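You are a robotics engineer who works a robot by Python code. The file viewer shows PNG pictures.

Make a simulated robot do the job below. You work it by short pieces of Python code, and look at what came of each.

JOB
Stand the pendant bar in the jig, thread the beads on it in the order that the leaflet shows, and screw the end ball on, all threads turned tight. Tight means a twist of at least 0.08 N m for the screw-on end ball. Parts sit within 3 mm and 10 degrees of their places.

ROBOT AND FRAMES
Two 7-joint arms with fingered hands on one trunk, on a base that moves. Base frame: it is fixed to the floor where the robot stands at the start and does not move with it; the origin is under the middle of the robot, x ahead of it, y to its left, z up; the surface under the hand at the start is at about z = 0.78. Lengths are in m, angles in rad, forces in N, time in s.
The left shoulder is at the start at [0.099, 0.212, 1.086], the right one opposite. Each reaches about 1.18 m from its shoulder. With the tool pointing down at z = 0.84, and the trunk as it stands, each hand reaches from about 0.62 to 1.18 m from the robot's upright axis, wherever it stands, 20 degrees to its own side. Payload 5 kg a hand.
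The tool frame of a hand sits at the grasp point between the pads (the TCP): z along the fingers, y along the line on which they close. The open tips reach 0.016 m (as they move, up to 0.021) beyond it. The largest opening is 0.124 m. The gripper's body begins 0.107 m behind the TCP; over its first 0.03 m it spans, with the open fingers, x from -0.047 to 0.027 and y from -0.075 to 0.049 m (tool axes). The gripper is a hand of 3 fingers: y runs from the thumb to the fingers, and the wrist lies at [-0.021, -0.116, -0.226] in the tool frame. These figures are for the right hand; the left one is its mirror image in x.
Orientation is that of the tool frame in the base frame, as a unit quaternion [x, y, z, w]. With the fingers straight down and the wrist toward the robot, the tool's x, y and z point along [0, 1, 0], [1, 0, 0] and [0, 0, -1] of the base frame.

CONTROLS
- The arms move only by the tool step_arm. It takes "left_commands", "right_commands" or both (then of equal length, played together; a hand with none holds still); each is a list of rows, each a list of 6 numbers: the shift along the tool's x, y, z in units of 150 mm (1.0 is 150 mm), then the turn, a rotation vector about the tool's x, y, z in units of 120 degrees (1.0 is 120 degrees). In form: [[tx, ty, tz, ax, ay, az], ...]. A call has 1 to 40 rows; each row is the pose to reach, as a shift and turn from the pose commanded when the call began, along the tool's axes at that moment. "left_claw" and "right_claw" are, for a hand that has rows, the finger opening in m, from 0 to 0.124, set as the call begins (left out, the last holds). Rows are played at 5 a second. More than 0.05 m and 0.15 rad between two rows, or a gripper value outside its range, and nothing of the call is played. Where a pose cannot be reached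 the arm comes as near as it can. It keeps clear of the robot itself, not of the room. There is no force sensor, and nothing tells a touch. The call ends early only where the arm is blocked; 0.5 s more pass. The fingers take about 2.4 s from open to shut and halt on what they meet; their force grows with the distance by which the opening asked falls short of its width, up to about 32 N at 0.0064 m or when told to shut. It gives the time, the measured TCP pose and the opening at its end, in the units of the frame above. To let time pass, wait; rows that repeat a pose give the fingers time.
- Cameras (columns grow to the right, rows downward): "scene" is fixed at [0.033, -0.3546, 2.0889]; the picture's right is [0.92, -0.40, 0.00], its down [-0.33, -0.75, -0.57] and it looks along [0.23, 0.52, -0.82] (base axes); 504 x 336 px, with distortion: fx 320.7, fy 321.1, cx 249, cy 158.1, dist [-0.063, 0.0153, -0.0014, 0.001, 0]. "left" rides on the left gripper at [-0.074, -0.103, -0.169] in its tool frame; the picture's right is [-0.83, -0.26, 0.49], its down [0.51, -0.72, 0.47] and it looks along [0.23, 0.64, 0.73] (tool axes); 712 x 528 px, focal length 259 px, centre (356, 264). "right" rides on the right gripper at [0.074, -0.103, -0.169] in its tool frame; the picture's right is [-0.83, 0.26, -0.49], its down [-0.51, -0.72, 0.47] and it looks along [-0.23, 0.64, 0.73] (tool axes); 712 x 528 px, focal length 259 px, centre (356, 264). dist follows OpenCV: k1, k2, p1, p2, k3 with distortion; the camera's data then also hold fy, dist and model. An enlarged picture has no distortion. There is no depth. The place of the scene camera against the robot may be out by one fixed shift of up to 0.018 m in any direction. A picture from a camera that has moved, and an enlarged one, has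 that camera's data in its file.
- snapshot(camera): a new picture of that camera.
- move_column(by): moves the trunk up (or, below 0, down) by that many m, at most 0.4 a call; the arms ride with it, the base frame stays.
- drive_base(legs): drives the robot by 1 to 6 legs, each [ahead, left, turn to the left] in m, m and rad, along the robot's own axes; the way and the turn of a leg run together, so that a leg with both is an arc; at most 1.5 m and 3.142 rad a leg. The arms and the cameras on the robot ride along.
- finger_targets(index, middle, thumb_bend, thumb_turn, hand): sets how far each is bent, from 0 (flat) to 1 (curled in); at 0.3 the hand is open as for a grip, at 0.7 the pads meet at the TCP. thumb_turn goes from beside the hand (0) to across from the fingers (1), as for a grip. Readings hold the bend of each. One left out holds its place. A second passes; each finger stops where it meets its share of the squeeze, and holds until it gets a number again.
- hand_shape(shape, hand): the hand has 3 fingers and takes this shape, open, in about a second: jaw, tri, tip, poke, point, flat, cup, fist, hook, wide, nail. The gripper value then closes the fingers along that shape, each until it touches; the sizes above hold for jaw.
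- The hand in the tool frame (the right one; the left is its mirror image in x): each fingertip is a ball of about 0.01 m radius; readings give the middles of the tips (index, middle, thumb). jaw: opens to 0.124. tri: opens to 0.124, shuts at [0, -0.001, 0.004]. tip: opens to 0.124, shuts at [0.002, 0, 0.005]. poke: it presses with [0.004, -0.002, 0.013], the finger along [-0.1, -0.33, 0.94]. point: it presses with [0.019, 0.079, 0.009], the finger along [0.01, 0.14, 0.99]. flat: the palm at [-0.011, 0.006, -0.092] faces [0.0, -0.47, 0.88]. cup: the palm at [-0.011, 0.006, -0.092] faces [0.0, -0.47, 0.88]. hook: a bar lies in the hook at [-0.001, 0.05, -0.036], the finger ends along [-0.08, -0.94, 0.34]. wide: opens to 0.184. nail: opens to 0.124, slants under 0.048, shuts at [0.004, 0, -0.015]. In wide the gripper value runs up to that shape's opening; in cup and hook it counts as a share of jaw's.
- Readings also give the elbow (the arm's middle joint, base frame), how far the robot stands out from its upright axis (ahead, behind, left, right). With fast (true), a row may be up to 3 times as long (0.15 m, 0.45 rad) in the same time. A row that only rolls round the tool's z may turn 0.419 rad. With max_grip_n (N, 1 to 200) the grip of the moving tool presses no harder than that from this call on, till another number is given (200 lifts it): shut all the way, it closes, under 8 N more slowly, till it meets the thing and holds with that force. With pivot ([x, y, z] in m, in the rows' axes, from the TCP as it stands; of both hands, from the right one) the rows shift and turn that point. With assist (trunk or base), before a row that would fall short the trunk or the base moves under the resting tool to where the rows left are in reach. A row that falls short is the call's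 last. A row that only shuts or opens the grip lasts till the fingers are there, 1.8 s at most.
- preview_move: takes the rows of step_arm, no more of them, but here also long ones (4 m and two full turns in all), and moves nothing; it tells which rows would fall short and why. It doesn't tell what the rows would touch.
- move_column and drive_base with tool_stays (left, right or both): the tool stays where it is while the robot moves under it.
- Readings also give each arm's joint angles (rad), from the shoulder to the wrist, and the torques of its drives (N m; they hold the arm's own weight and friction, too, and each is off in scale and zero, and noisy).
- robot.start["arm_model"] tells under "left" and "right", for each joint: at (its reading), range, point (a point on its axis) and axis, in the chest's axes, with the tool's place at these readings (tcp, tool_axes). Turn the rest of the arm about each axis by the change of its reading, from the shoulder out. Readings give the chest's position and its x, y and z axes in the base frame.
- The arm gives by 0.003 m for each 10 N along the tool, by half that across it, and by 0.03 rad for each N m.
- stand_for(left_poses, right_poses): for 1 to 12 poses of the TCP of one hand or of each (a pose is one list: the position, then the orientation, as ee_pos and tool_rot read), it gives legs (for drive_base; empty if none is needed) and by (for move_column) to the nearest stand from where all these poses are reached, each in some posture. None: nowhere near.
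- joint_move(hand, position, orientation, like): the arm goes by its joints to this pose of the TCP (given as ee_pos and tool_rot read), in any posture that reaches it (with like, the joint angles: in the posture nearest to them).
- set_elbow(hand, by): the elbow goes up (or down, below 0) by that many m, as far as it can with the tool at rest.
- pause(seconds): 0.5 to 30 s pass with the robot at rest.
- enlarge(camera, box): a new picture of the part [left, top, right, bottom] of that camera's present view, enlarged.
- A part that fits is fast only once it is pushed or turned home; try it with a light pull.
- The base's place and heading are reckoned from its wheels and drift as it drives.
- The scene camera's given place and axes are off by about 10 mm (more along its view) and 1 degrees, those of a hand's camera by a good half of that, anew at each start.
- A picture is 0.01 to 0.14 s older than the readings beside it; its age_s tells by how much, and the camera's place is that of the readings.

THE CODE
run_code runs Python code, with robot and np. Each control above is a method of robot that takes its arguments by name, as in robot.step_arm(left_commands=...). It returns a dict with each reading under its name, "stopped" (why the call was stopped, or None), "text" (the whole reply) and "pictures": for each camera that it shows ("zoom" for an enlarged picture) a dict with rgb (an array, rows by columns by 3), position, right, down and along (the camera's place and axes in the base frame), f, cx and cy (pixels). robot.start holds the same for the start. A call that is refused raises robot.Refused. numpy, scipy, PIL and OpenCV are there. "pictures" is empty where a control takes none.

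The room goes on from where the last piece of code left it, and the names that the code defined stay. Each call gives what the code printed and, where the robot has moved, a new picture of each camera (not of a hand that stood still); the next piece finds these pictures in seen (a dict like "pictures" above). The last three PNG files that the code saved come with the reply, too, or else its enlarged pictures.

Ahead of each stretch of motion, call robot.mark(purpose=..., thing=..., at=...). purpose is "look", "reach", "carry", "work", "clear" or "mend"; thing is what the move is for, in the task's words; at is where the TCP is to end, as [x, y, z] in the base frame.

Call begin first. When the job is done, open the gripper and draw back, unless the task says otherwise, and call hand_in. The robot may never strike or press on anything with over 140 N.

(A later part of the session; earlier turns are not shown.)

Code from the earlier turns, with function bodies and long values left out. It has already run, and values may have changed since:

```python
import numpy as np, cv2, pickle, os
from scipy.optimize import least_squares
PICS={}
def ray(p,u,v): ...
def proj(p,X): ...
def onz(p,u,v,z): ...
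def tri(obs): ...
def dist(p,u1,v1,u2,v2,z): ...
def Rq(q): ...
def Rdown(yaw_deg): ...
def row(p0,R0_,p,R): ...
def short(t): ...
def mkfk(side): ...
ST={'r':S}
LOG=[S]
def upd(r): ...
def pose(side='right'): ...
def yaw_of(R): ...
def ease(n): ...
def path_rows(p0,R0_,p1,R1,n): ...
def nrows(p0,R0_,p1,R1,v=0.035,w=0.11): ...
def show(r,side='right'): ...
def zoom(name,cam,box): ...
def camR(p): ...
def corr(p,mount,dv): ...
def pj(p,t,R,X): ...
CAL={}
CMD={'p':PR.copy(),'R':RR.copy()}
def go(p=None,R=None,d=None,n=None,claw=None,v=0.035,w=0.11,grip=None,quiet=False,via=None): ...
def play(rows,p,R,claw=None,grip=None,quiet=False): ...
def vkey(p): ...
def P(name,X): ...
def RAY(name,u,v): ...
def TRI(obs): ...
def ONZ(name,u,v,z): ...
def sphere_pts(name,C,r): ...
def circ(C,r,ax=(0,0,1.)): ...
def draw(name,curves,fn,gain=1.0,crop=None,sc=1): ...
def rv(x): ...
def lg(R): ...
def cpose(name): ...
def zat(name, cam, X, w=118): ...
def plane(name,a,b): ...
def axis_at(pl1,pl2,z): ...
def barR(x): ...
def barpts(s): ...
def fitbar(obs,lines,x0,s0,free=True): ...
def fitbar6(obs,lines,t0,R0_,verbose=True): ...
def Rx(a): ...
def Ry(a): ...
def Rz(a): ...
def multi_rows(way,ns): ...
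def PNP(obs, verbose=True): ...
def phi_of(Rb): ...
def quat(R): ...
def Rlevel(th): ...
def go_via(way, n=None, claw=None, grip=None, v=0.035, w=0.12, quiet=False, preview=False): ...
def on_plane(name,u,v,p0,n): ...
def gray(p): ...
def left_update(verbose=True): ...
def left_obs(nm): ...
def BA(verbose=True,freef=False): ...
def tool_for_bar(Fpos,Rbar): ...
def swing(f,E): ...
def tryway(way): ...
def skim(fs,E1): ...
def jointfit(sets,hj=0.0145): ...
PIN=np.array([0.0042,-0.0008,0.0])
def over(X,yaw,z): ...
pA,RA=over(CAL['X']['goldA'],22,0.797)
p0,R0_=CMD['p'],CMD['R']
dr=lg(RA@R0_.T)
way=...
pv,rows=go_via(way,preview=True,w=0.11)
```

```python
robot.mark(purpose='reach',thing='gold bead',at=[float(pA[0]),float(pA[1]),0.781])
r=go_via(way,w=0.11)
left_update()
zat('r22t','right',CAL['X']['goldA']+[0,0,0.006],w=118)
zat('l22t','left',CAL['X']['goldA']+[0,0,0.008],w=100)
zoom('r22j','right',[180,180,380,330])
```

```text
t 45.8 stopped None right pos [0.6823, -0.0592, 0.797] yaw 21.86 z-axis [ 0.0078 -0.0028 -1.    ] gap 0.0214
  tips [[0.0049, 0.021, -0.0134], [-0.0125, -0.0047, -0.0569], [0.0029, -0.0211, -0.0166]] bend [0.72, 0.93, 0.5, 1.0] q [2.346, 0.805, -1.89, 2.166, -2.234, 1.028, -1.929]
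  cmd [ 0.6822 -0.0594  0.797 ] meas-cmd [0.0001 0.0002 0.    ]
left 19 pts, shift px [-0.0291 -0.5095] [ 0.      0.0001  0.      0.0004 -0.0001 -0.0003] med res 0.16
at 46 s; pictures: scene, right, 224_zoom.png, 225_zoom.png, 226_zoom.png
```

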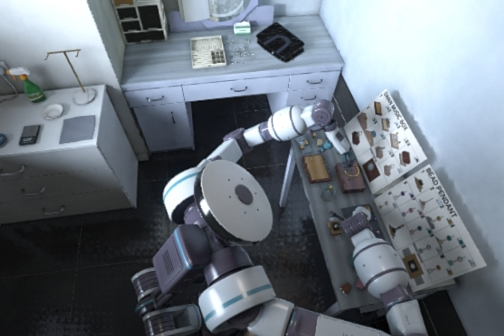

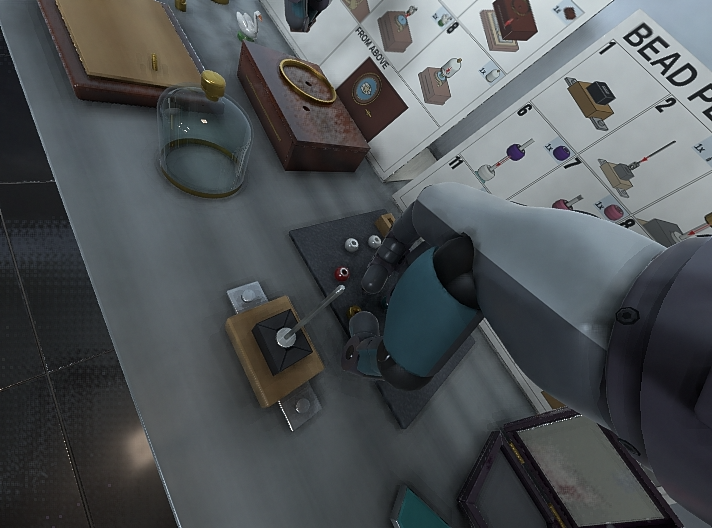

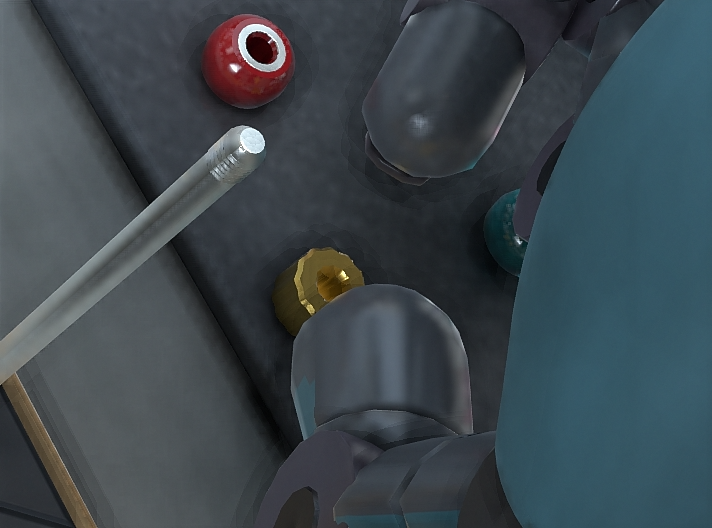

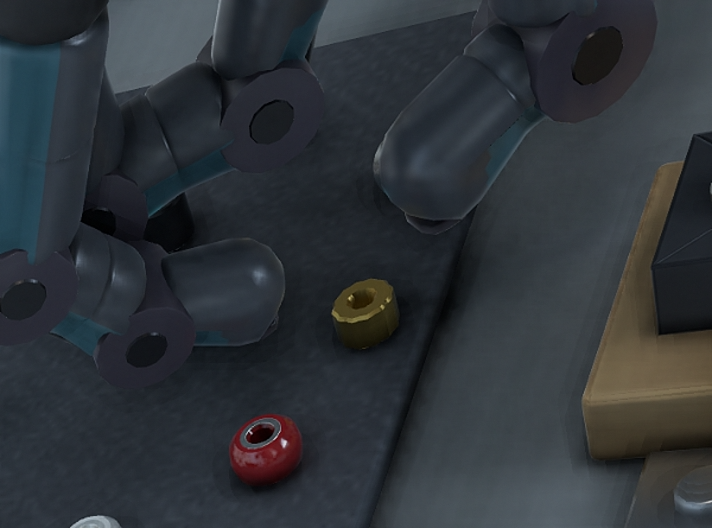

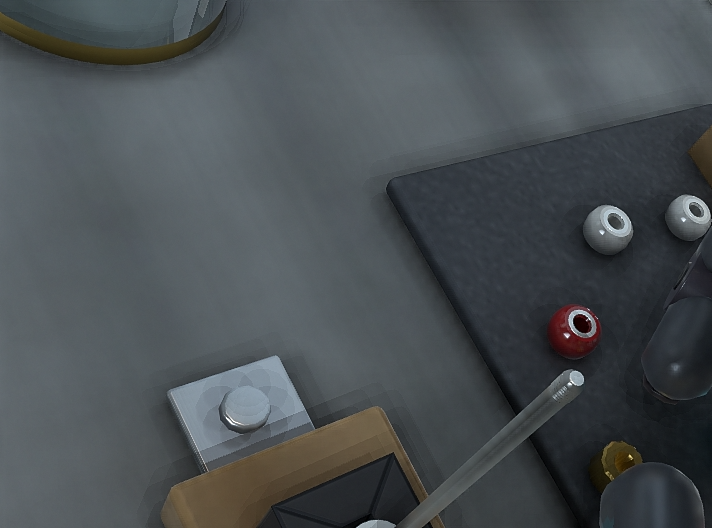

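```python
zoom('r22k','right',[235,295,335,385]);zoom('l22u','left',[490,30,550,75])
draw('r22k',[],'o1.png',gain=1.8);draw('l22u',[],'o2.png',gain=1.2)
```

```text
at 46 s; pictures: o1.png, o2.png
```

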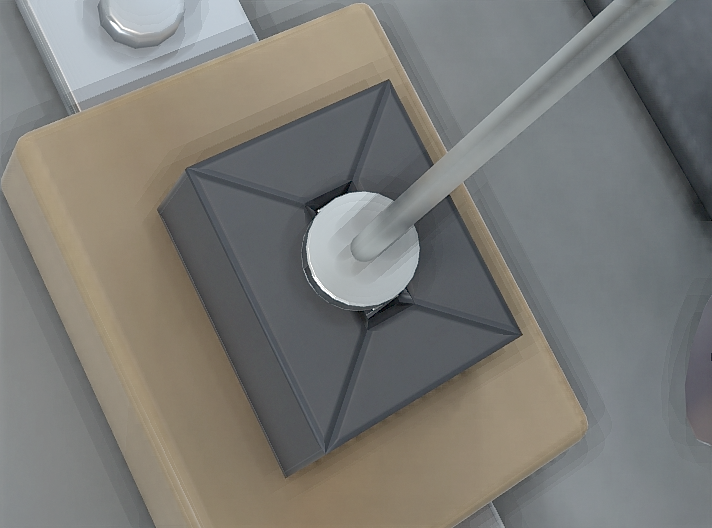

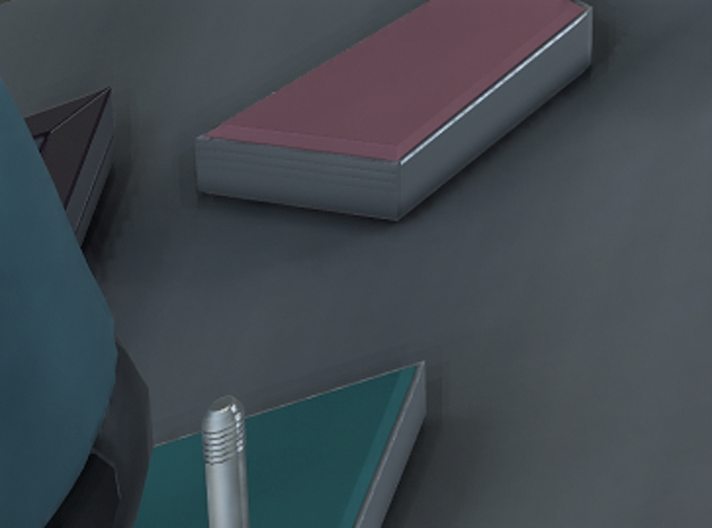

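```python
PNP({'r22k':dict(j1=(186,168),j2=(389,80),j3=(522,335),j4=(326,452)),'r22t':dict(red=(262,47),goldA=(333,281)),'r22j':dict(whiteB=(616,219),whiteA=(697,208))})
k=PICS['r22t']['k'];t,R=CAL['T'][('right',k)]
TOP,e=TRI([('r22t',253,140),('l22u',224,404)]);print('top',TOP,e,'flange',ONZ('r22k',363,249,0.8142))
CAL['X']['top']=TOP
print('gold',TRI([('r22t',333,281),('l22t',362,298)]),CAL['X']['goldA'])
tp=np.array(ST['r']['right_fingertips'])
print('tool-cmd',t-CMD['p'],'gold in tool',R.T@(CAL['X']['goldA']-t),'tips',tp[0],tp[2])
tips=[t+R@x for x in tp]
for n in ('r22t','l22t'):
    draw(n,[(sphere_pts(n,tips[i],rr_),(255,0,0)) for i,rr_ in ((0,0.009),(2,0.010))]+[(tips[i],(255,255,0)) for i in (0,2)]+[(circ(CAL['X']['goldA'],0.0056),(0,255,0)),(circ(CAL['X']['goldA']-[0,0,0.008],0.0056),(0,255,0))],'o_%s.png'%n,gain=1.6)
```

```text
pnp ('right', 26) [-0.0007  0.0007  0.0009 -0.0001  0.0001 -0.0017] res max 2.7 ('tool', array([ 0.6831, -0.0589,  0.7965]))
top [ 0.6135 -0.0321  0.8894] [0.0001 0.0001] flange [ 0.6133 -0.032   0.8142]
gold (array([ 0.6799, -0.0554,  0.7953]), array([0., 0.])) [ 0.6799 -0.0558  0.7952]
tool-cmd [ 0.0008  0.0005 -0.0005] gold in tool [ 0.004  -0.0018  0.0013] tips [ 0.0049  0.021  -0.0134] [ 0.0029 -0.0211 -0.0166]
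at 46 s; pictures: o_r22t.png, o_l22t.png
```

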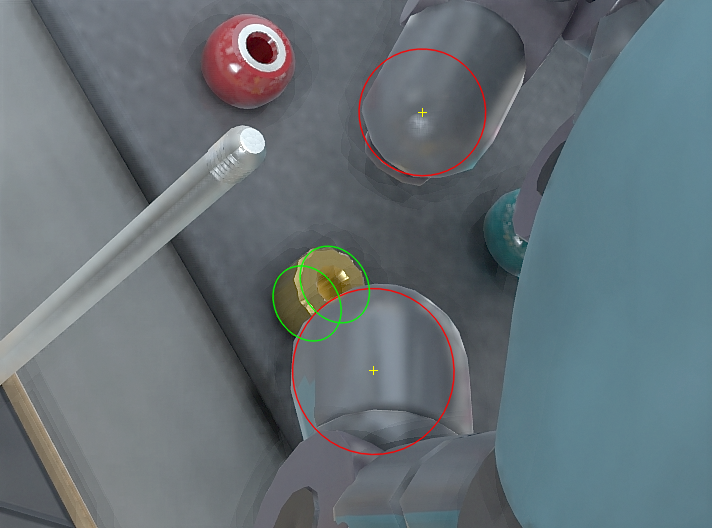

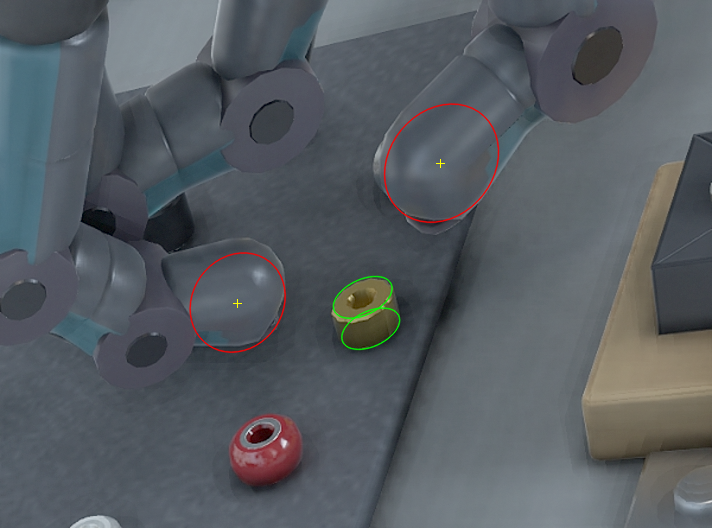

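```python
r=go(d=-CMD['R'][:,1]*0.0008+np.array([0,0,-0.016]),n=3)
r=go(n=1,claw=0.0,grip=5)
zat('r23t','right',CAL['X']['goldA'],w=80);zat('l23t','left',CAL['X']['goldA'],w=70)
```

```text
t 46.7 stopped None right pos [0.6811, -0.061, 0.7812] yaw 21.86 z-axis [ 0.0061 -0.0017 -1.    ] gap 0.0219
  tips [[0.0047, 0.021, -0.0153], [-0.0125, -0.0047, -0.0569], [0.0029, -0.0211, -0.0166]] bend [0.72, 0.93, 0.5, 1.0] q [2.318, 0.805, -1.897, 2.164, -2.269, 1.023, -1.916]
  cmd [ 0.6815 -0.0597  0.781 ] meas-cmd [-0.0004 -0.0013  0.0002]
t 48.2 stopped None right pos [0.6808, -0.0608, 0.7814] yaw 21.86 z-axis [-0.0005  0.0028 -1.    ] gap 0.0054
  tips [[0.0062, 0.011, -0.0147], [-0.0132, -0.0046, -0.0626], [0.0023, -0.0156, -0.0161]] bend [0.75, 0.96, 0.5, 1.0] q [2.32, 0.805, -1.895, 2.161, -2.257, 1.018, -1.923]
  cmd [ 0.6815 -0.0597  0.781 ] meas-cmd [-0.0007 -0.0011  0.0004]
at 48 s; pictures: scene, right, 232_zoom.png, 233_zoom.png
```

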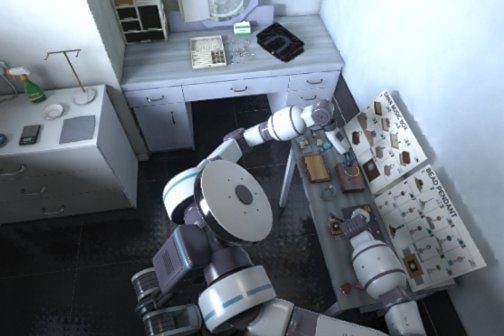

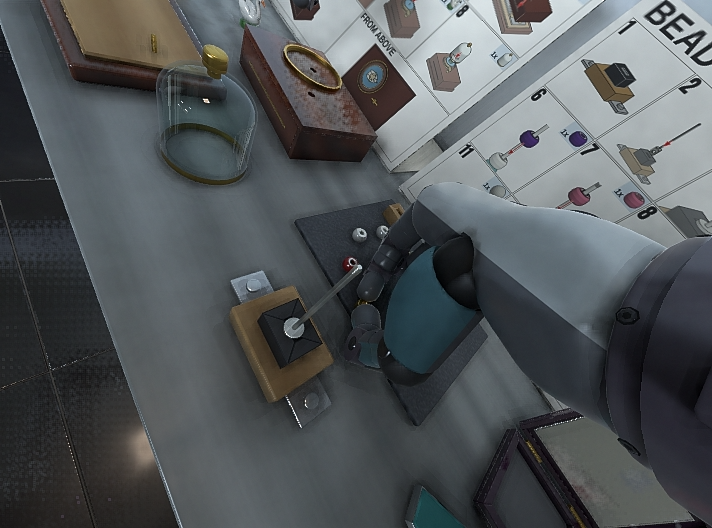

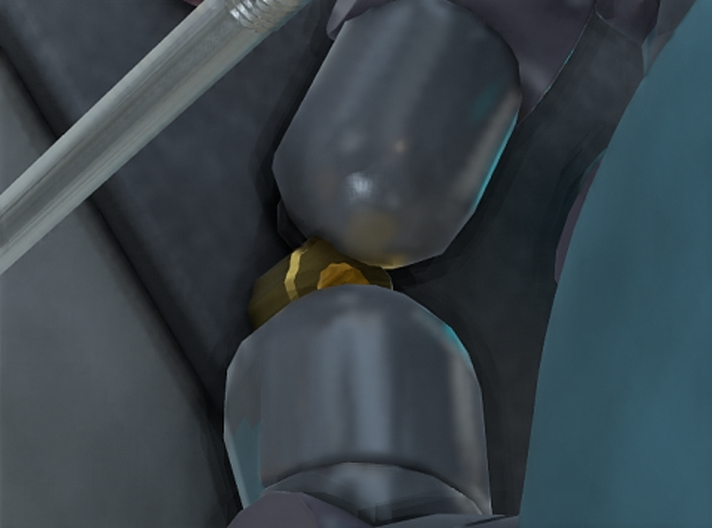

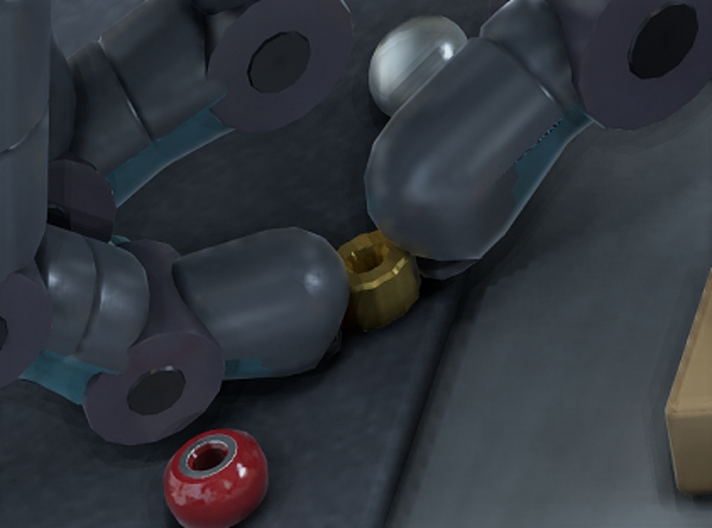

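```python
robot.mark(purpose='carry',thing='gold bead',at=[0.615,-0.036,0.868])
r=go(d=[0,0,0.018],n=3)
left_update()
Xb=CAL['X']['goldA']+[0,0,0.017]
zat('r24t','right',Xb,w=50);zat('l24t','left',Xb,w=45);zoom('r24k','right',[235,235,395,385])
```

```text
t 49.2 stopped None right pos [0.6812, -0.0615, 0.7987] yaw 21.86 z-axis [-0.0033  0.0022 -1.    ] gap 0.0049
  tips [[0.0056, 0.0109, -0.0154], [-0.0119, -0.003, -0.0693], [0.0034, -0.014, -0.0164]] bend [0.75, 0.99, 0.5, 1.0] q [2.342, 0.813, -1.881, 2.166, -2.218, 1.028, -1.943]
  cmd [ 0.6815 -0.0597  0.799 ] meas-cmd [-0.0003 -0.0018 -0.0003]
left 22 pts, shift px [-0.5275  0.2628] [-0.      0.0001  0.0002  0.0001  0.0003 -0.0002] med res 0.14
at 49 s; pictures: scene, right, 237_zoom.png, 238_zoom.png, 239_zoom.png
```

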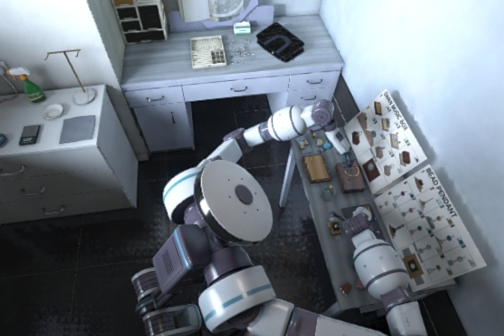

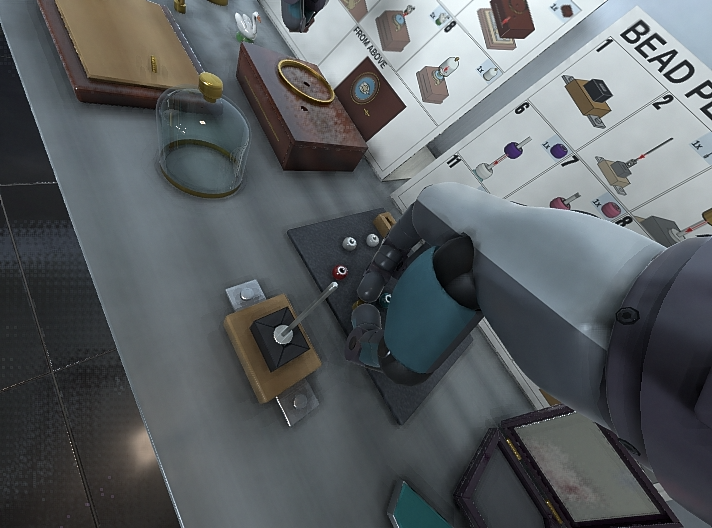

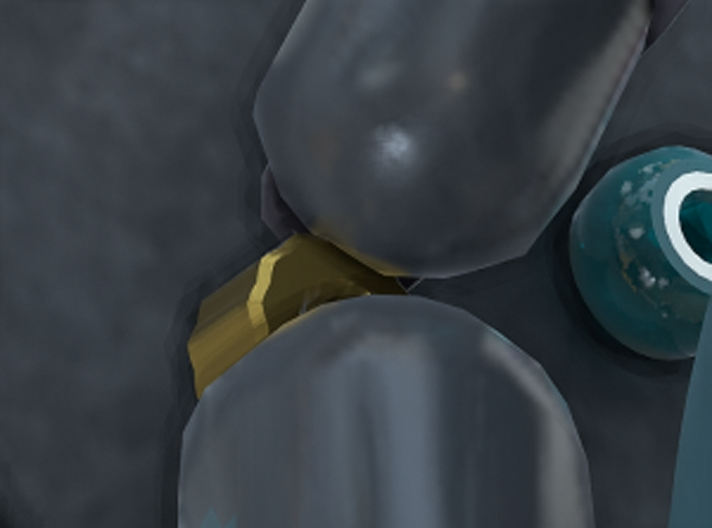

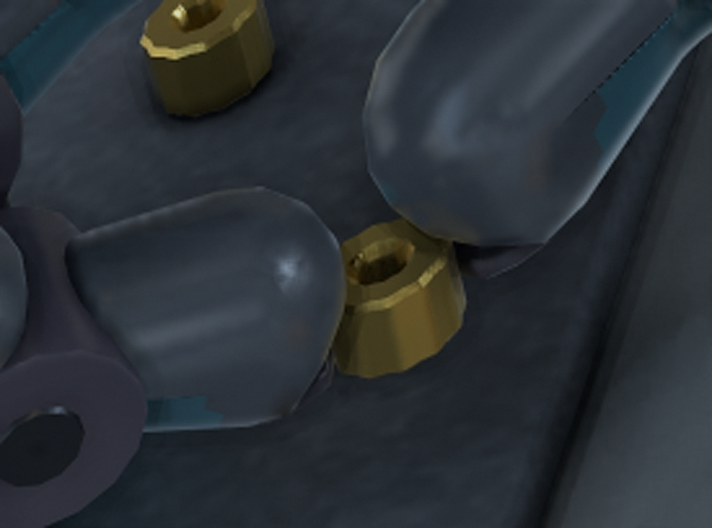

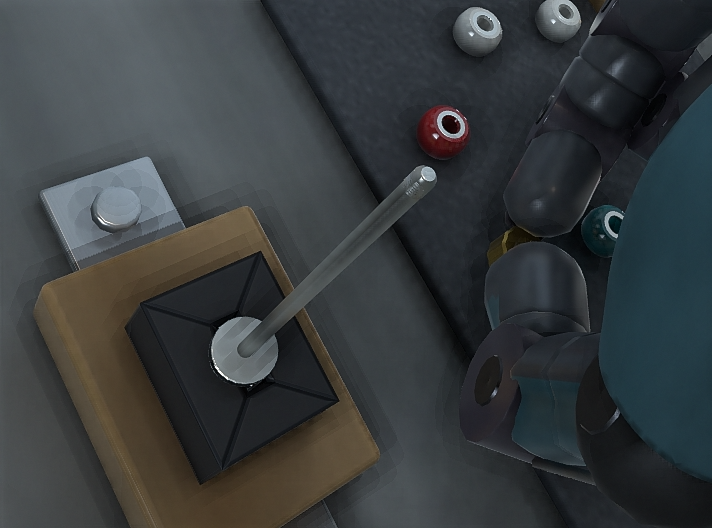

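```python
def fitbead(obs,X0,ax0=(0,0),tilt_sigma=0.15,verbose=True):
    # obs: list of (picture, radius, depth under the top, [points]); radius 0 = centre point
    th=np.linspace(0,2*np.pi,240)
    def frame(x):
        a=np.array([x[3],x[4],1.]);a/=np.linalg.norm(a);e1=np.cross(a,[0,1.,0]);e1/=np.linalg.norm(e1);return a,e1,np.cross(a,e1)
    def res(x):
        a,e1,e2=frame(x);out=[(x[3:5]-ax0)/tilt_sigma]
        for n,r_,h,pts in obs:
            w=1555/max(PICS[n]['f'],1555);pts=np.array(pts,float)
            if r_==0: out.append((P(n,x[:3]-a*h)-pts[0])*w);continue
            c=P(n,x[:3]-a*h+r_*(np.outer(np.cos(th),e1)+np.outer(np.sin(th),e2)));cc=P(n,x[:3]-a*h)
            for q in pts:
                d=np.linalg.norm(c-q,axis=1);i=d[:-1].argmin();tn=c[i+1]-c[i-1 if i else -2];nn=np.array([tn[1],-tn[0]]);nn/=np.linalg.norm(nn)
                if nn@(c[i]-cc)<0: nn=-nn
                out.append([nn@(q-c[i])*w])
        return np.concatenate(out)
    s=least_squares(res,np.r_[X0,ax0],x_scale=[1e-3]*3+[0.1]*2,diff_step=None,loss='soft_l1')
    if verbose: print('res',np.round(s.fun[2:],1))
    return s.x[:3],frame(s.x)[0]
PNP({'r24k':dict(j1=(140,303),j2=(260,251),j3=(339,401),j4=(223,469),red=(452,124),whiteB=(486,22),whiteA=(566,11),top=(428,175))})
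k=PICS['r24t']['k'];t,R=CAL['T'][('right',k)]
GO=[('l24t',0,0,[(384,262)]),('l24t',0.0053,0,[(365,306),(400,298),(438,270)]),('l24t',0.0056,0.0072,[(345,374),(375,378),(420,365),(455,332),(465,295)]),
('r24t',0.0055,0.0002,[(285,241),(262,262),(250,300),(253,330)]),('r24t',0.0056,0.0072,[(202,299),(189,348),(198,395)])]
Xb,ab=fitbead(GO,CAL['X']['goldA']+[0,0,0.016]);print(Xb,ab,'in tool',R.T@(Xb-t),R.T@ab,'tool-cmd',t-CMD['p'])
for n in ('r24t','l24t'): draw(n,[(circ(Xb,0.0056,ab),(0,255,0)),(circ(Xb-ab*0.0072,0.0056,ab),(0,255,0)),(circ(Xb,0.0024,ab),(255,0,0))],'o_%s.png'%n,gain=1.6)
```

```text
pnp ('right', 29) [-0.0011  0.0008  0.0001  0.0007 -0.0017  0.0011] res max 1.4 ('tool', array([ 0.6818, -0.0613,  0.7988]))
res [-0.5  0.9 -0.5  0.7  1.2  1.2  0.7  0.8 -0.5  1.9 -0.1 -0.1 -0.1 -0.3  0.6 -0.7 -0.3]
[ 0.6777 -0.0572  0.8101] [-0.0013 -0.0105  0.9999] in tool [ 0.0053 -0.0023 -0.0113] [-0.0067 -0.0067 -1.    ] tool-cmd [ 0.0003 -0.0016 -0.0002]
at 49 s; pictures: o_r24t.png, o_l24t.png
```

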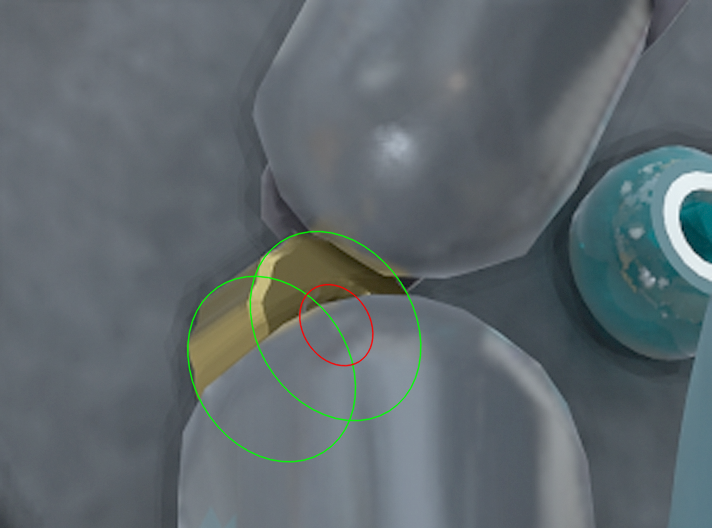

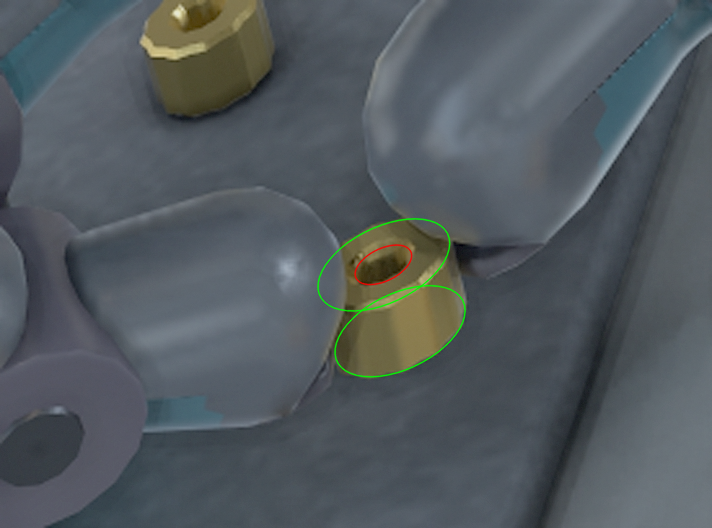

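```python
box_r=[356-PICS['r24t']['cx']*259.2/PICS['r24t']['f'],264-PICS['r24t']['cy']*259.2/PICS['r24t']['f']]
print(box_r)
r=upd(robot.pause(seconds=1.5));show(r)
zat('r25t','right',CAL['X']['goldA']+[0,0,0.017],w=50);zat('l25t','left',CAL['X']['goldA']+[0,0,0.017],w=45)
print(PICS['r25t']['cx'],PICS['r24t']['cx'],PICS['r25t']['cy'],PICS['r24t']['cy'])
```

```text
[338.9962552499661, 282.96328410784446]
t 50.7 stopped None right pos [0.6814, -0.0612, 0.7988] yaw 21.86 z-axis [-0.0017  0.0011 -1.    ] gap 0.0049
  tips [[0.0056, 0.0109, -0.0154], [-0.0119, -0.003, -0.0693], [0.0034, -0.014, -0.0164]] bend [0.75, 0.99, 0.5, 1.0] q [2.342, 0.813, -1.881, 2.166, -2.218, 1.028, -1.943]
227.8 242.1 -270.0 -270.0
at 51 s; pictures: scene, 242_zoom.png, 243_zoom.png
```

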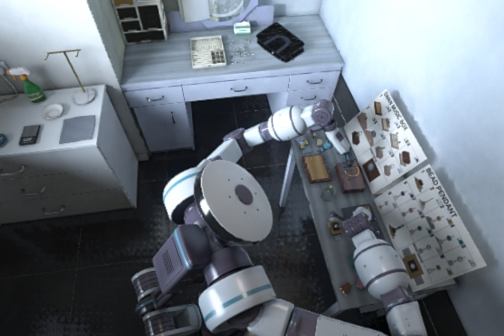

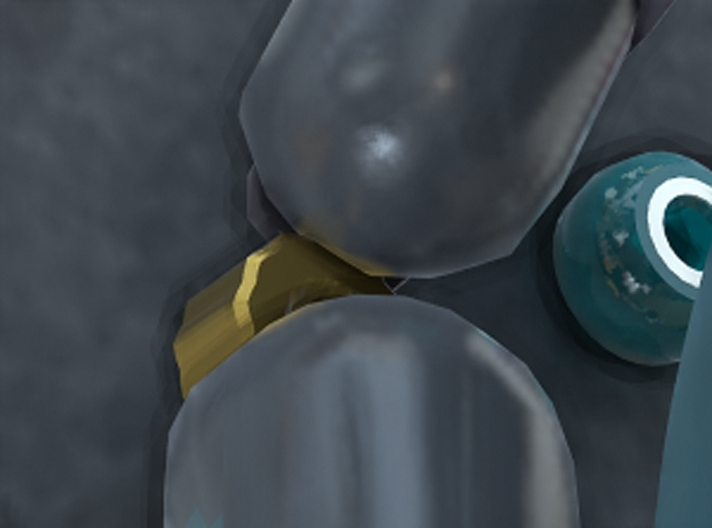

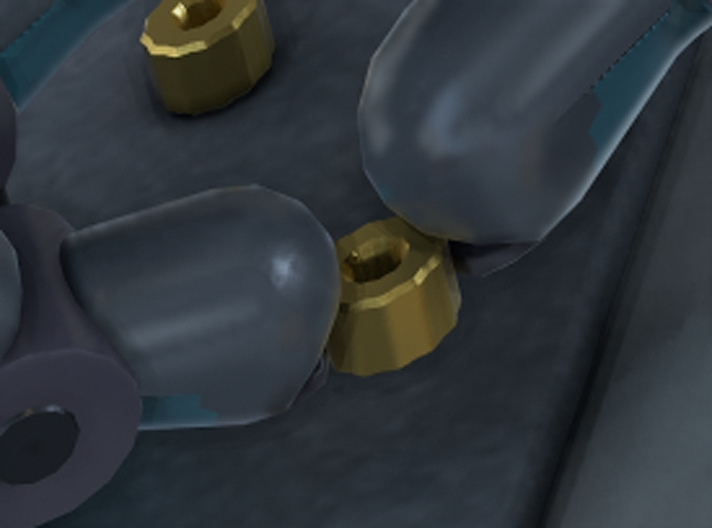

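```python
YT=5.0
OFF=np.array([0.0003,-0.0008,0.0003])
def carry_way(btool,gapz,h,off=None):
    off=OFF if off is None else off
    R1=Rdown(YT);p1=TOP+[0,0,gapz+h]-R1@btool-off
    p0,R0_=CMD['p'],CMD['R'];hi=p1[2]+0.014
    dr=lg(R1@R0_.T);D=np.linalg.norm((p1-p0)[:2])
    f=0.0 if D<0.1 else 0.12
    w1=p0+(p1-p0)*f;w1[2]=p0[2]+0.65*(hi-p0[2])
    w2=p0+(p1-p0)*(0.35 if D<0.1 else 0.6);w2[2]=hi
    return [(w1,rv(dr*(0.0 if D<0.1 else 0.25))@R0_),(w2,rv(dr*0.7)@R0_),(p1+[0,0,0.011],R1,1.5),(p1,R1,1.6)]
bt=R.T@(Xb-t)
way=carry_way(bt,0.004,0.0075);print([w_[0] for w_ in way]);tryway(way)
r=go_via(way,v=0.03)
def look_top(tag):
    left_update()
    zoom('r%sk'%tag,'right',[255,225,395,385]);zoom('r%st'%tag,'right',[339,283,389,320]);zoom('l%st'%tag,'left',[485,35,535,72])
look_top('26')
```

```text
[array([ 0.6815, -0.0597,  0.8668]), array([ 0.6585, -0.0515,  0.9033]), array([ 0.6159, -0.0364,  0.9003]), array([ 0.6159, -0.0364,  0.8893])]
8 every row is in reach
t 53.0 stopped None right pos [0.6154, -0.0384, 0.8904] yaw 4.94 z-axis [ 0.0055  0.0031 -1.    ] gap 0.0049
  tips [[0.0056, 0.0109, -0.0154], [-0.0119, -0.003, -0.0693], [0.0034, -0.014, -0.0164]] bend [0.75, 0.99, 0.5, 1.0] q [2.513, 0.73, -1.812, 2.339, -2.091, 1.372, -1.529]
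  cmd [ 0.6159 -0.0364  0.8893] meas-cmd [-0.0005 -0.002   0.0011]
left 26 pts, shift px [1.4601 0.103 ] [-0.      0.0003  0.0003 -0.0004 -0.0004  0.0008] med res 0.10
at 53 s; pictures: scene, right, 248_zoom.png, 249_zoom.png, 250_zoom.png
```

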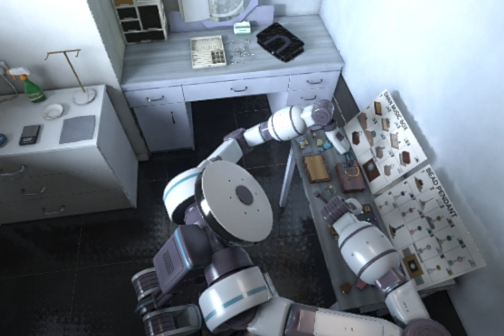

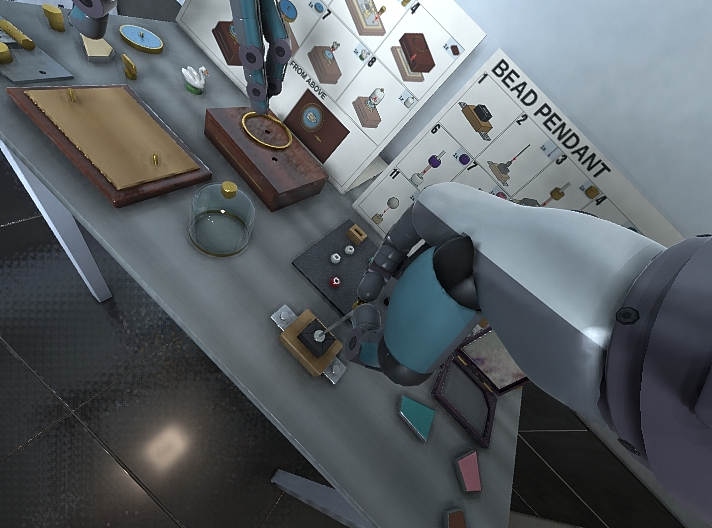

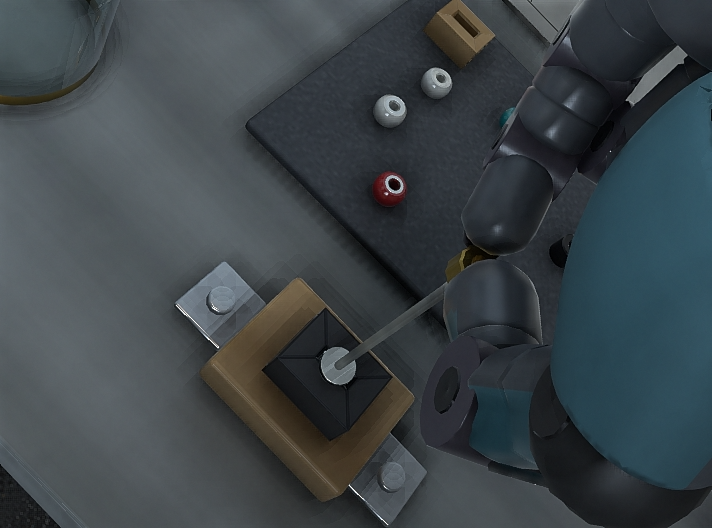

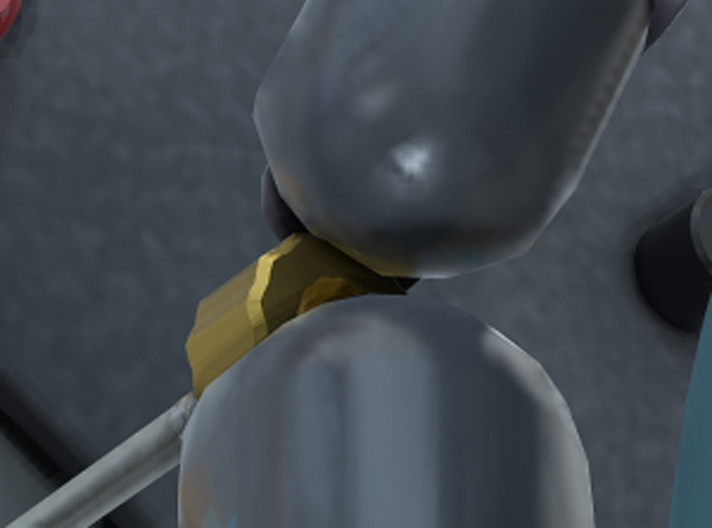

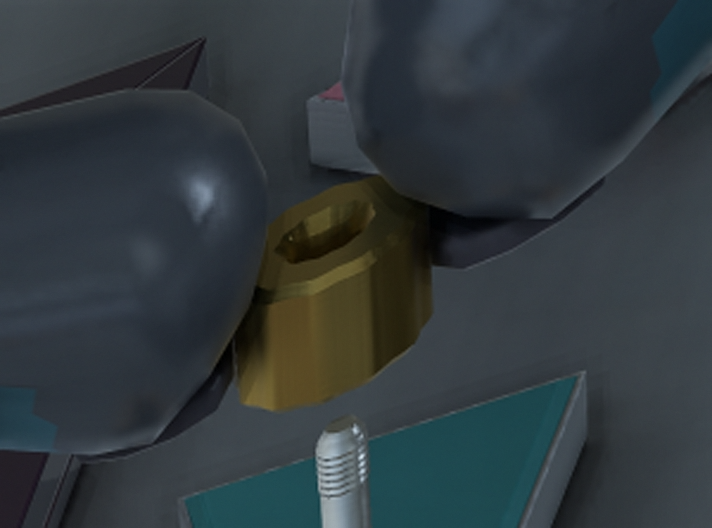

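```python
CAL['X']['flange']=np.array([0.6133,-0.0320,0.8142])
def PNP(obs,verbose=True,rod=()):
    n0=next(iter(obs));v=vkey(PICS[n0]);CAL['pose'].pop(v,None);t0,R0_=cpose(n0)
    def res(x):
        out=[x[:3]/0.0012,x[3:]/0.002];t,R=t0+x[:3],rv(x[3:])@R0_
        for n,o in obs.items():
            for l,uv in o.items(): out.append((pj(PICS[n],t,R,CAL['X'][l])-uv)*1555/max(PICS[n]['f'],1555))
        for n,u,v_ in rod:
            a,b=pj(PICS[n],t,R,CAL['X']['flange']),pj(PICS[n],t,R,TOP);dd=(b-a)/np.linalg.norm(b-a);e=np.array([u,v_])-a
            out.append([(dd[0]*e[1]-dd[1]*e[0])*1555/max(PICS[n]['f'],1555)*1.5])
        return np.concatenate(out)
    s=least_squares(res,np.zeros(6),x_scale=0.001,loss='soft_l1',f_scale=2)
    t,R=t0+s.x[:3],rv(s.x[3:])@R0_;CAL['pose'][v]=(t,R)
    Rt=R@CAL['M'][1].T;CAL['T'][v]=(t-Rt@CAL['M'][0],Rt)
    if verbose: print('pnp',v,s.x,'res',np.round(s.fun[6:],1),'tool-cmd',CAL['T'][v][0]-CMD['p'])
    return CAL['T'][v]
def left_pin(name,uv,X):
    # turn the left camera so that the known point X falls on the pixel seen
    v=vkey(PICS[name]);t,R=cpose(name);_,d=RAY(name,*uv);e=(X-t)/np.linalg.norm(X-t)
    print('left pin px',P(name,X)-uv);CAL['pose'][v]=(t,rv(np.cross(d,e))@R)
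t,R=PNP({'r26k':dict(j1=(278,357),j2=(325,308),j3=(391,377),j4=(347,429),red=(394,184),whiteB=(394,107),whiteA=(440,79),flange=(339,366))},rod=[('r26t',45,527),('r26t',178,432)])
left_pin('l26t',(342,424),TOP)
GO=[('l26t',0,0,[(326,232)]),('l26t',0.0053,0,[(275,291),(315,284),(365,262),(405,235)]),('l26t',0.0056,0.0072,[(243,405),(280,411),(320,402),(370,378),(412,347),(433,315)]),
('r26t',0.0055,0.0002,[(285,241),(262,262),(250,300),(253,330)]),('r26t',0.0056,0.0072,[(201,299),(188,348),(197,395)])]
Xb,ab=fitbead(GO,TOP+[0,0,0.012]);print('in tool',R.T@(Xb-t),'axis',ab,'bottom - top',Xb-ab*0.0075-TOP, 'by the old in-hand place',t+R@bt-[0,0,0.0075]-TOP)
```

```text
pnp ('right', 31) [-0.0001  0.0011  0.0023  0.0001 -0.0015  0.0001] res [-0.8  0.1  0.5 -0.3  0.4 -0.5  0.7  1.7 -0.1  0.6 -0.  -1.   0.7 -0.2 -0.9 -0.1  0.4 -0.2] tool-cmd [ 0.     -0.0008  0.0023]
left pin px [ 0.6829 -1.3208]
res [-0.4  3.  -0.8 -0.   0.4  1.8  1.1  1.   0.7  0.2  0.8  3.6  1.   0.2 -0.7 -1.3  0.4 -1.4 -1.2]
in tool [ 0.0048 -0.0016 -0.0098] axis [-0.0199 -0.0273  0.9994] bottom - top [ 0.0005 -0.0002  0.0045] by the old in-hand place [-0.0004 -0.      0.006 ]
at 53 s; pictures: none, as the robot has not moved
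```

```python
r=go(d=[-0.0003,0.0001,-0.009],n=3)
zoom('r27t','right',[339,283,389,320]);zoom('l27t','left',[485,42,535,79])
```

```text
t 53.8 stopped None right pos [0.6166, -0.0375, 0.8803] yaw 4.94 z-axis [ 0.0055  0.0031 -1.    ] gap 0.0049
  tips [[0.0056, 0.0109, -0.0154], [-0.0119, -0.003, -0.0693], [0.0034, -0.014, -0.0164]] bend [0.75, 0.99, 0.5, 1.0] q [2.496, 0.728, -1.82, 2.339, -2.114, 1.37, -1.522]
  cmd [ 0.6156 -0.0363  0.8803] meas-cmd [ 0.001  -0.0012 -0.    ]
at 54 s; pictures: scene, right, 253_zoom.png, 254_zoom.png
```

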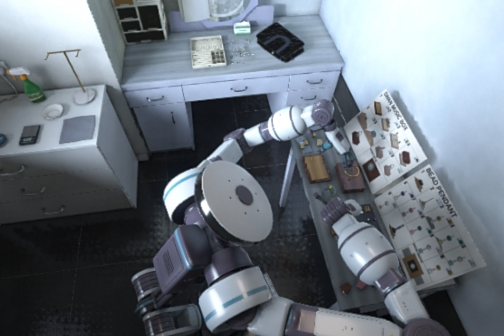

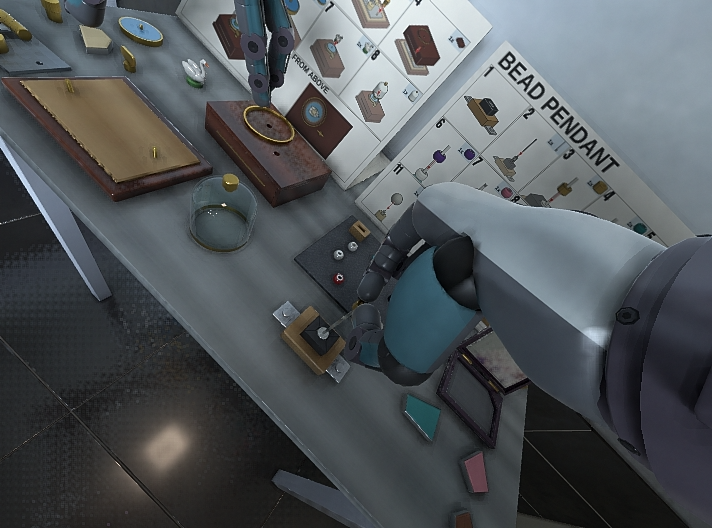

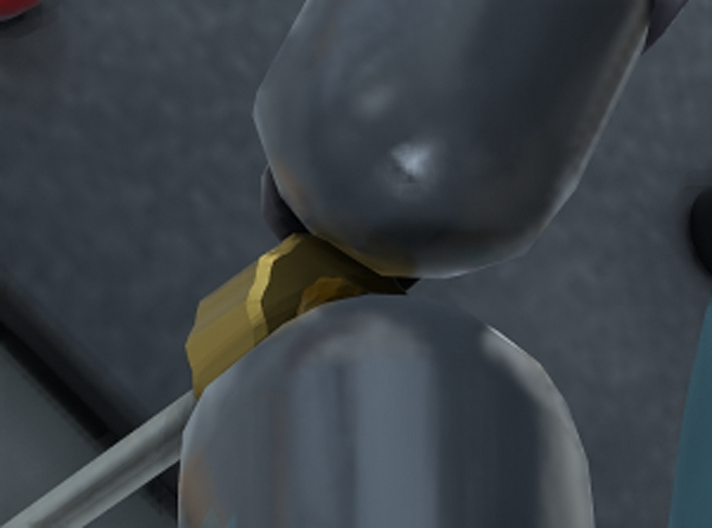

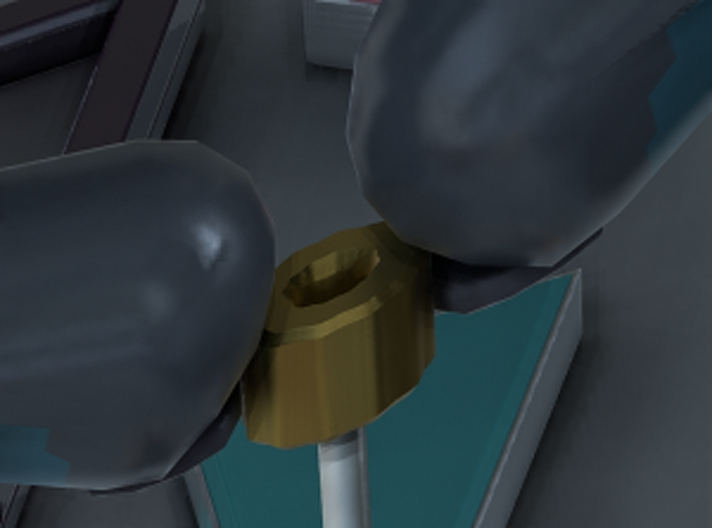

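```python
r=go(d=[0,0,-0.010],n=2)
robot.mark(purpose='clear',thing='gold bead',at=[float(x) for x in CMD['p']])
r=go(n=1,claw=0.024)
zoom('r28t','right',[295,280,400,360]);zoom('l28t','left',[450,45,590,160])
```

```text
t 54.5 stopped None right pos [0.6166, -0.0376, 0.8708] yaw 4.94 z-axis [ 0.0055  0.0031 -1.    ] gap 0.0049
  tips [[0.0056, 0.0109, -0.0154], [-0.0119, -0.003, -0.0693], [0.0034, -0.014, -0.0164]] bend [0.75, 0.99, 0.5, 1.0] q [2.478, 0.724, -1.829, 2.339, -2.138, 1.368, -1.513]
  cmd [ 0.6156 -0.0363  0.8703] meas-cmd [ 0.001  -0.0013  0.0005]
t 55.8 stopped None right pos [0.6165, -0.0375, 0.8712] yaw 4.94 z-axis [ 0.0055  0.0031 -1.    ] gap 0.0244
  tips [[0.0051, 0.0222, -0.0143], [-0.0135, -0.0054, -0.058], [0.0035, -0.0234, -0.0173]] bend [0.72, 0.93, 0.5, 1.0] q [2.478, 0.724, -1.829, 2.339, -2.138, 1.368, -1.513]
  cmd [ 0.6156 -0.0363  0.8703] meas-cmd [ 0.0009 -0.0012  0.0009]
at 56 s; pictures: scene, right, 258_zoom.png, 259_zoom.png
```

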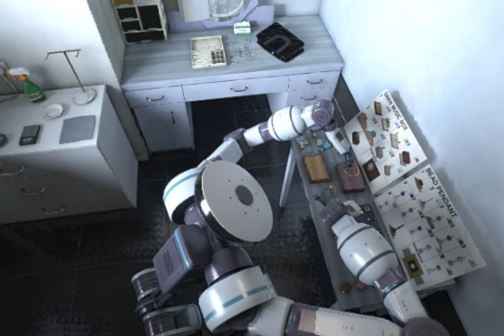

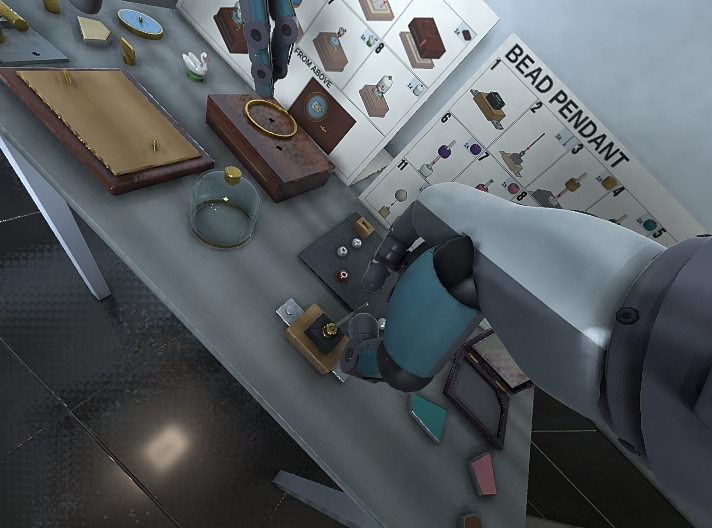

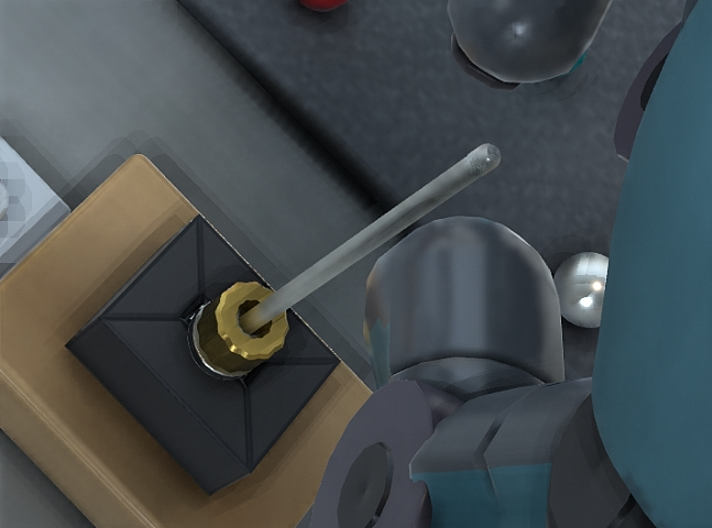

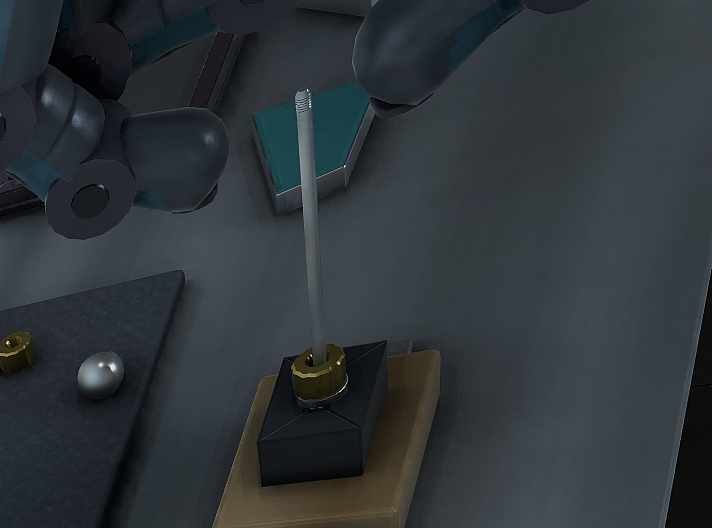

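```python
LF0,e0=TRI([('r1b',349,43),('r2t',90,110),('r3t',175,13),('r5t',172,48),('l5t',272,518)])
PICS['rfull']=dict(seen['right'],cam='right',k=len(LOG)-1,rd=ST['r'])
lf=zoom('lfull','left',[0,0,712,528])
LF1,e1=TRI([('rfull',513,33),('lfull',163,91)])
nh=np.array([np.cos(np.radians(-15.1)),np.sin(np.radians(-15.1)),0]);along=np.array([-nh[1],nh[0],0])
up=(LF1-LF0)-along*((LF1-LF0)@along);up/=np.linalg.norm(up);LN=np.cross(along,up);LN*=-np.sign(LN@nh)
print(LF0,e0,LF1,e1,'lean',np.degrees(np.arccos(up[2])),LN)
print('bottom edge check',[(ONZ(n,u,v,LF0[2])-LF0)@nh for n,u,v in (('l3t',515,0),('l5t',527,0),('r1b',712,385))])
HAND=[((0.003,-0.023,-0.017),0.012),((0.003,-0.047,-0.032),0.017),((0.0,-0.060,-0.075),0.024),((0,-0.058,-0.125),0.028)],[((0.005,0.022,-0.014),0.011),((0.007,0.043,-0.024),0.014),((0.012,0.060,-0.045),0.017),((0.012,0.035,-0.11),0.02)],[((-0.013,-0.005,-0.058),0.011),((-0.015,0.012,-0.040),0.014),((-0.02,0.042,-0.045),0.017),((-0.02,0.035,-0.11),0.02)]
HS=np.array([np.r_[np.array(a[0])*(1-s)+np.array(b[0])*s,a[1]*(1-s)+b[1]*s] for f in HAND for a,b in zip(f[:-1],f[1:]) for s in np.linspace(0,1,6)])
STACK={'z':0.822}
def clear(rows):
    p0,R0_=CMD['p'],CMD['R'];rows=np.r_[np.zeros((1,6)),np.array(rows)];out=[]
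    for a,b in zip(rows[:-1],rows[1:]):
        m=[]
        for s in (0.25,0.5,0.75,1):
            x=a+(b-a)*s;p=p0+R0_@x[:3]*0.15;R=R0_@rv(x[3:]*np.radians(120));C=p+HS[:,:3]@R.T
            dh=np.linalg.norm(C[:,:2]-TOP[:2],axis=1)
            d1=np.hypot(np.maximum(dh-0.0015,0),np.maximum(C[:,2]-TOP[2],0))-HS[:,3]
            d2=np.hypot(np.maximum(dh-0.0075,0),np.maximum(C[:,2]-STACK['z'],0))-HS[:,3]
            m.append((min(d1.min(),d2.min()),((C-LF0)@LN-HS[:,3]).min()))
        out.append(np.min(m,0))
    return np.array(out)*1000
def reach_way(name,yaw,z=0.798):
    p1,R1=over(CAL['X'][name],yaw,z);p1[:2]-=OFF[:2]
    p0,R0_=CMD['p'],CMD['R'];dr=lg(R1@R0_.T)
    w0=p0.copy();w0[2]=0.897
    D=np.linalg.norm((p1-p0)[:2]);f=min(0.95,0.085/D)
    w1=p0+(p1-p0)*f;w1[2]=0.897
    return [(w0,R0_),(w1,rv(dr*max(f,0.6))@R0_),(p1+[0,0,0.035],R1),(p1,R1,1.5)]
def checkway(way,**kw):
    pv,rows=go_via(way,preview=True,**kw);c=clear(rows)
    print(len(rows),short(pv['text']),'\n bar mm',np.round(c[:,0]),'\n leaflet mm',np.round(c[:,1].min()))
    return 'would fall short' not in pv['text'] and c[1:,0].min()>3 and c[:,1].min()>4
def look_bead(tag,name):
    left_update()
    zat('r%st'%tag,'right',CAL['X'][name]+[0,0,0.004],w=150);zat('l%st'%tag,'left',CAL['X'][name]+[0,0,0.008],w=90)
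way=reach_way('tealB',-18)
if checkway(way):
    robot.mark(purpose='reach',thing='teal bead',at=[float(way[-1][0][0]),float(way[-1][0][1]),0.781])
    r=go_via(way);look_bead('29','tealB')
```

```text
[0.86   0.0125 0.784 ] [0.0009 0.0003 0.0001 0.0005 0.001 ] [ 1.008  -0.0271  1.0435] [0.0013 0.0013] lean 30.559947836450064 [-0.8314  0.2243  0.5084]
bottom edge check [np.float64(-0.0004619213104661406), np.float64(0.00034041170925389644), np.float64(-0.0016853097490513423)]
8 every row is in reach 
 bar mm [ 8. 14. 14. 27. 39. 31. 27. 27.] 
 leaflet mm 60.0
t 57.9 stopped None right pos [0.7176, -0.0776, 0.7986] yaw -17.82 z-axis [ 0.0032  0.0024 -1.    ] gap 0.0245
  tips [[0.0051, 0.0222, -0.0143], [-0.0134, -0.0049, -0.057], [0.0035, -0.0234, -0.0173]] bend [0.72, 0.93, 0.5, 1.0] q [2.382, 0.658, -1.909, 2.089, -2.21, 1.443, -1.29]
  cmd [ 0.7166 -0.0767  0.798 ] meas-cmd [ 0.001  -0.0009  0.0006]
left 20 pts, shift px [-0.5136  1.7042] [-0.0003  0.      0.0005 -0.0001 -0.0002 -0.    ] med res 0.16
at 58 s; pictures: scene, right, 264_zoom.png, 265_zoom.png, 266_zoom.png
```

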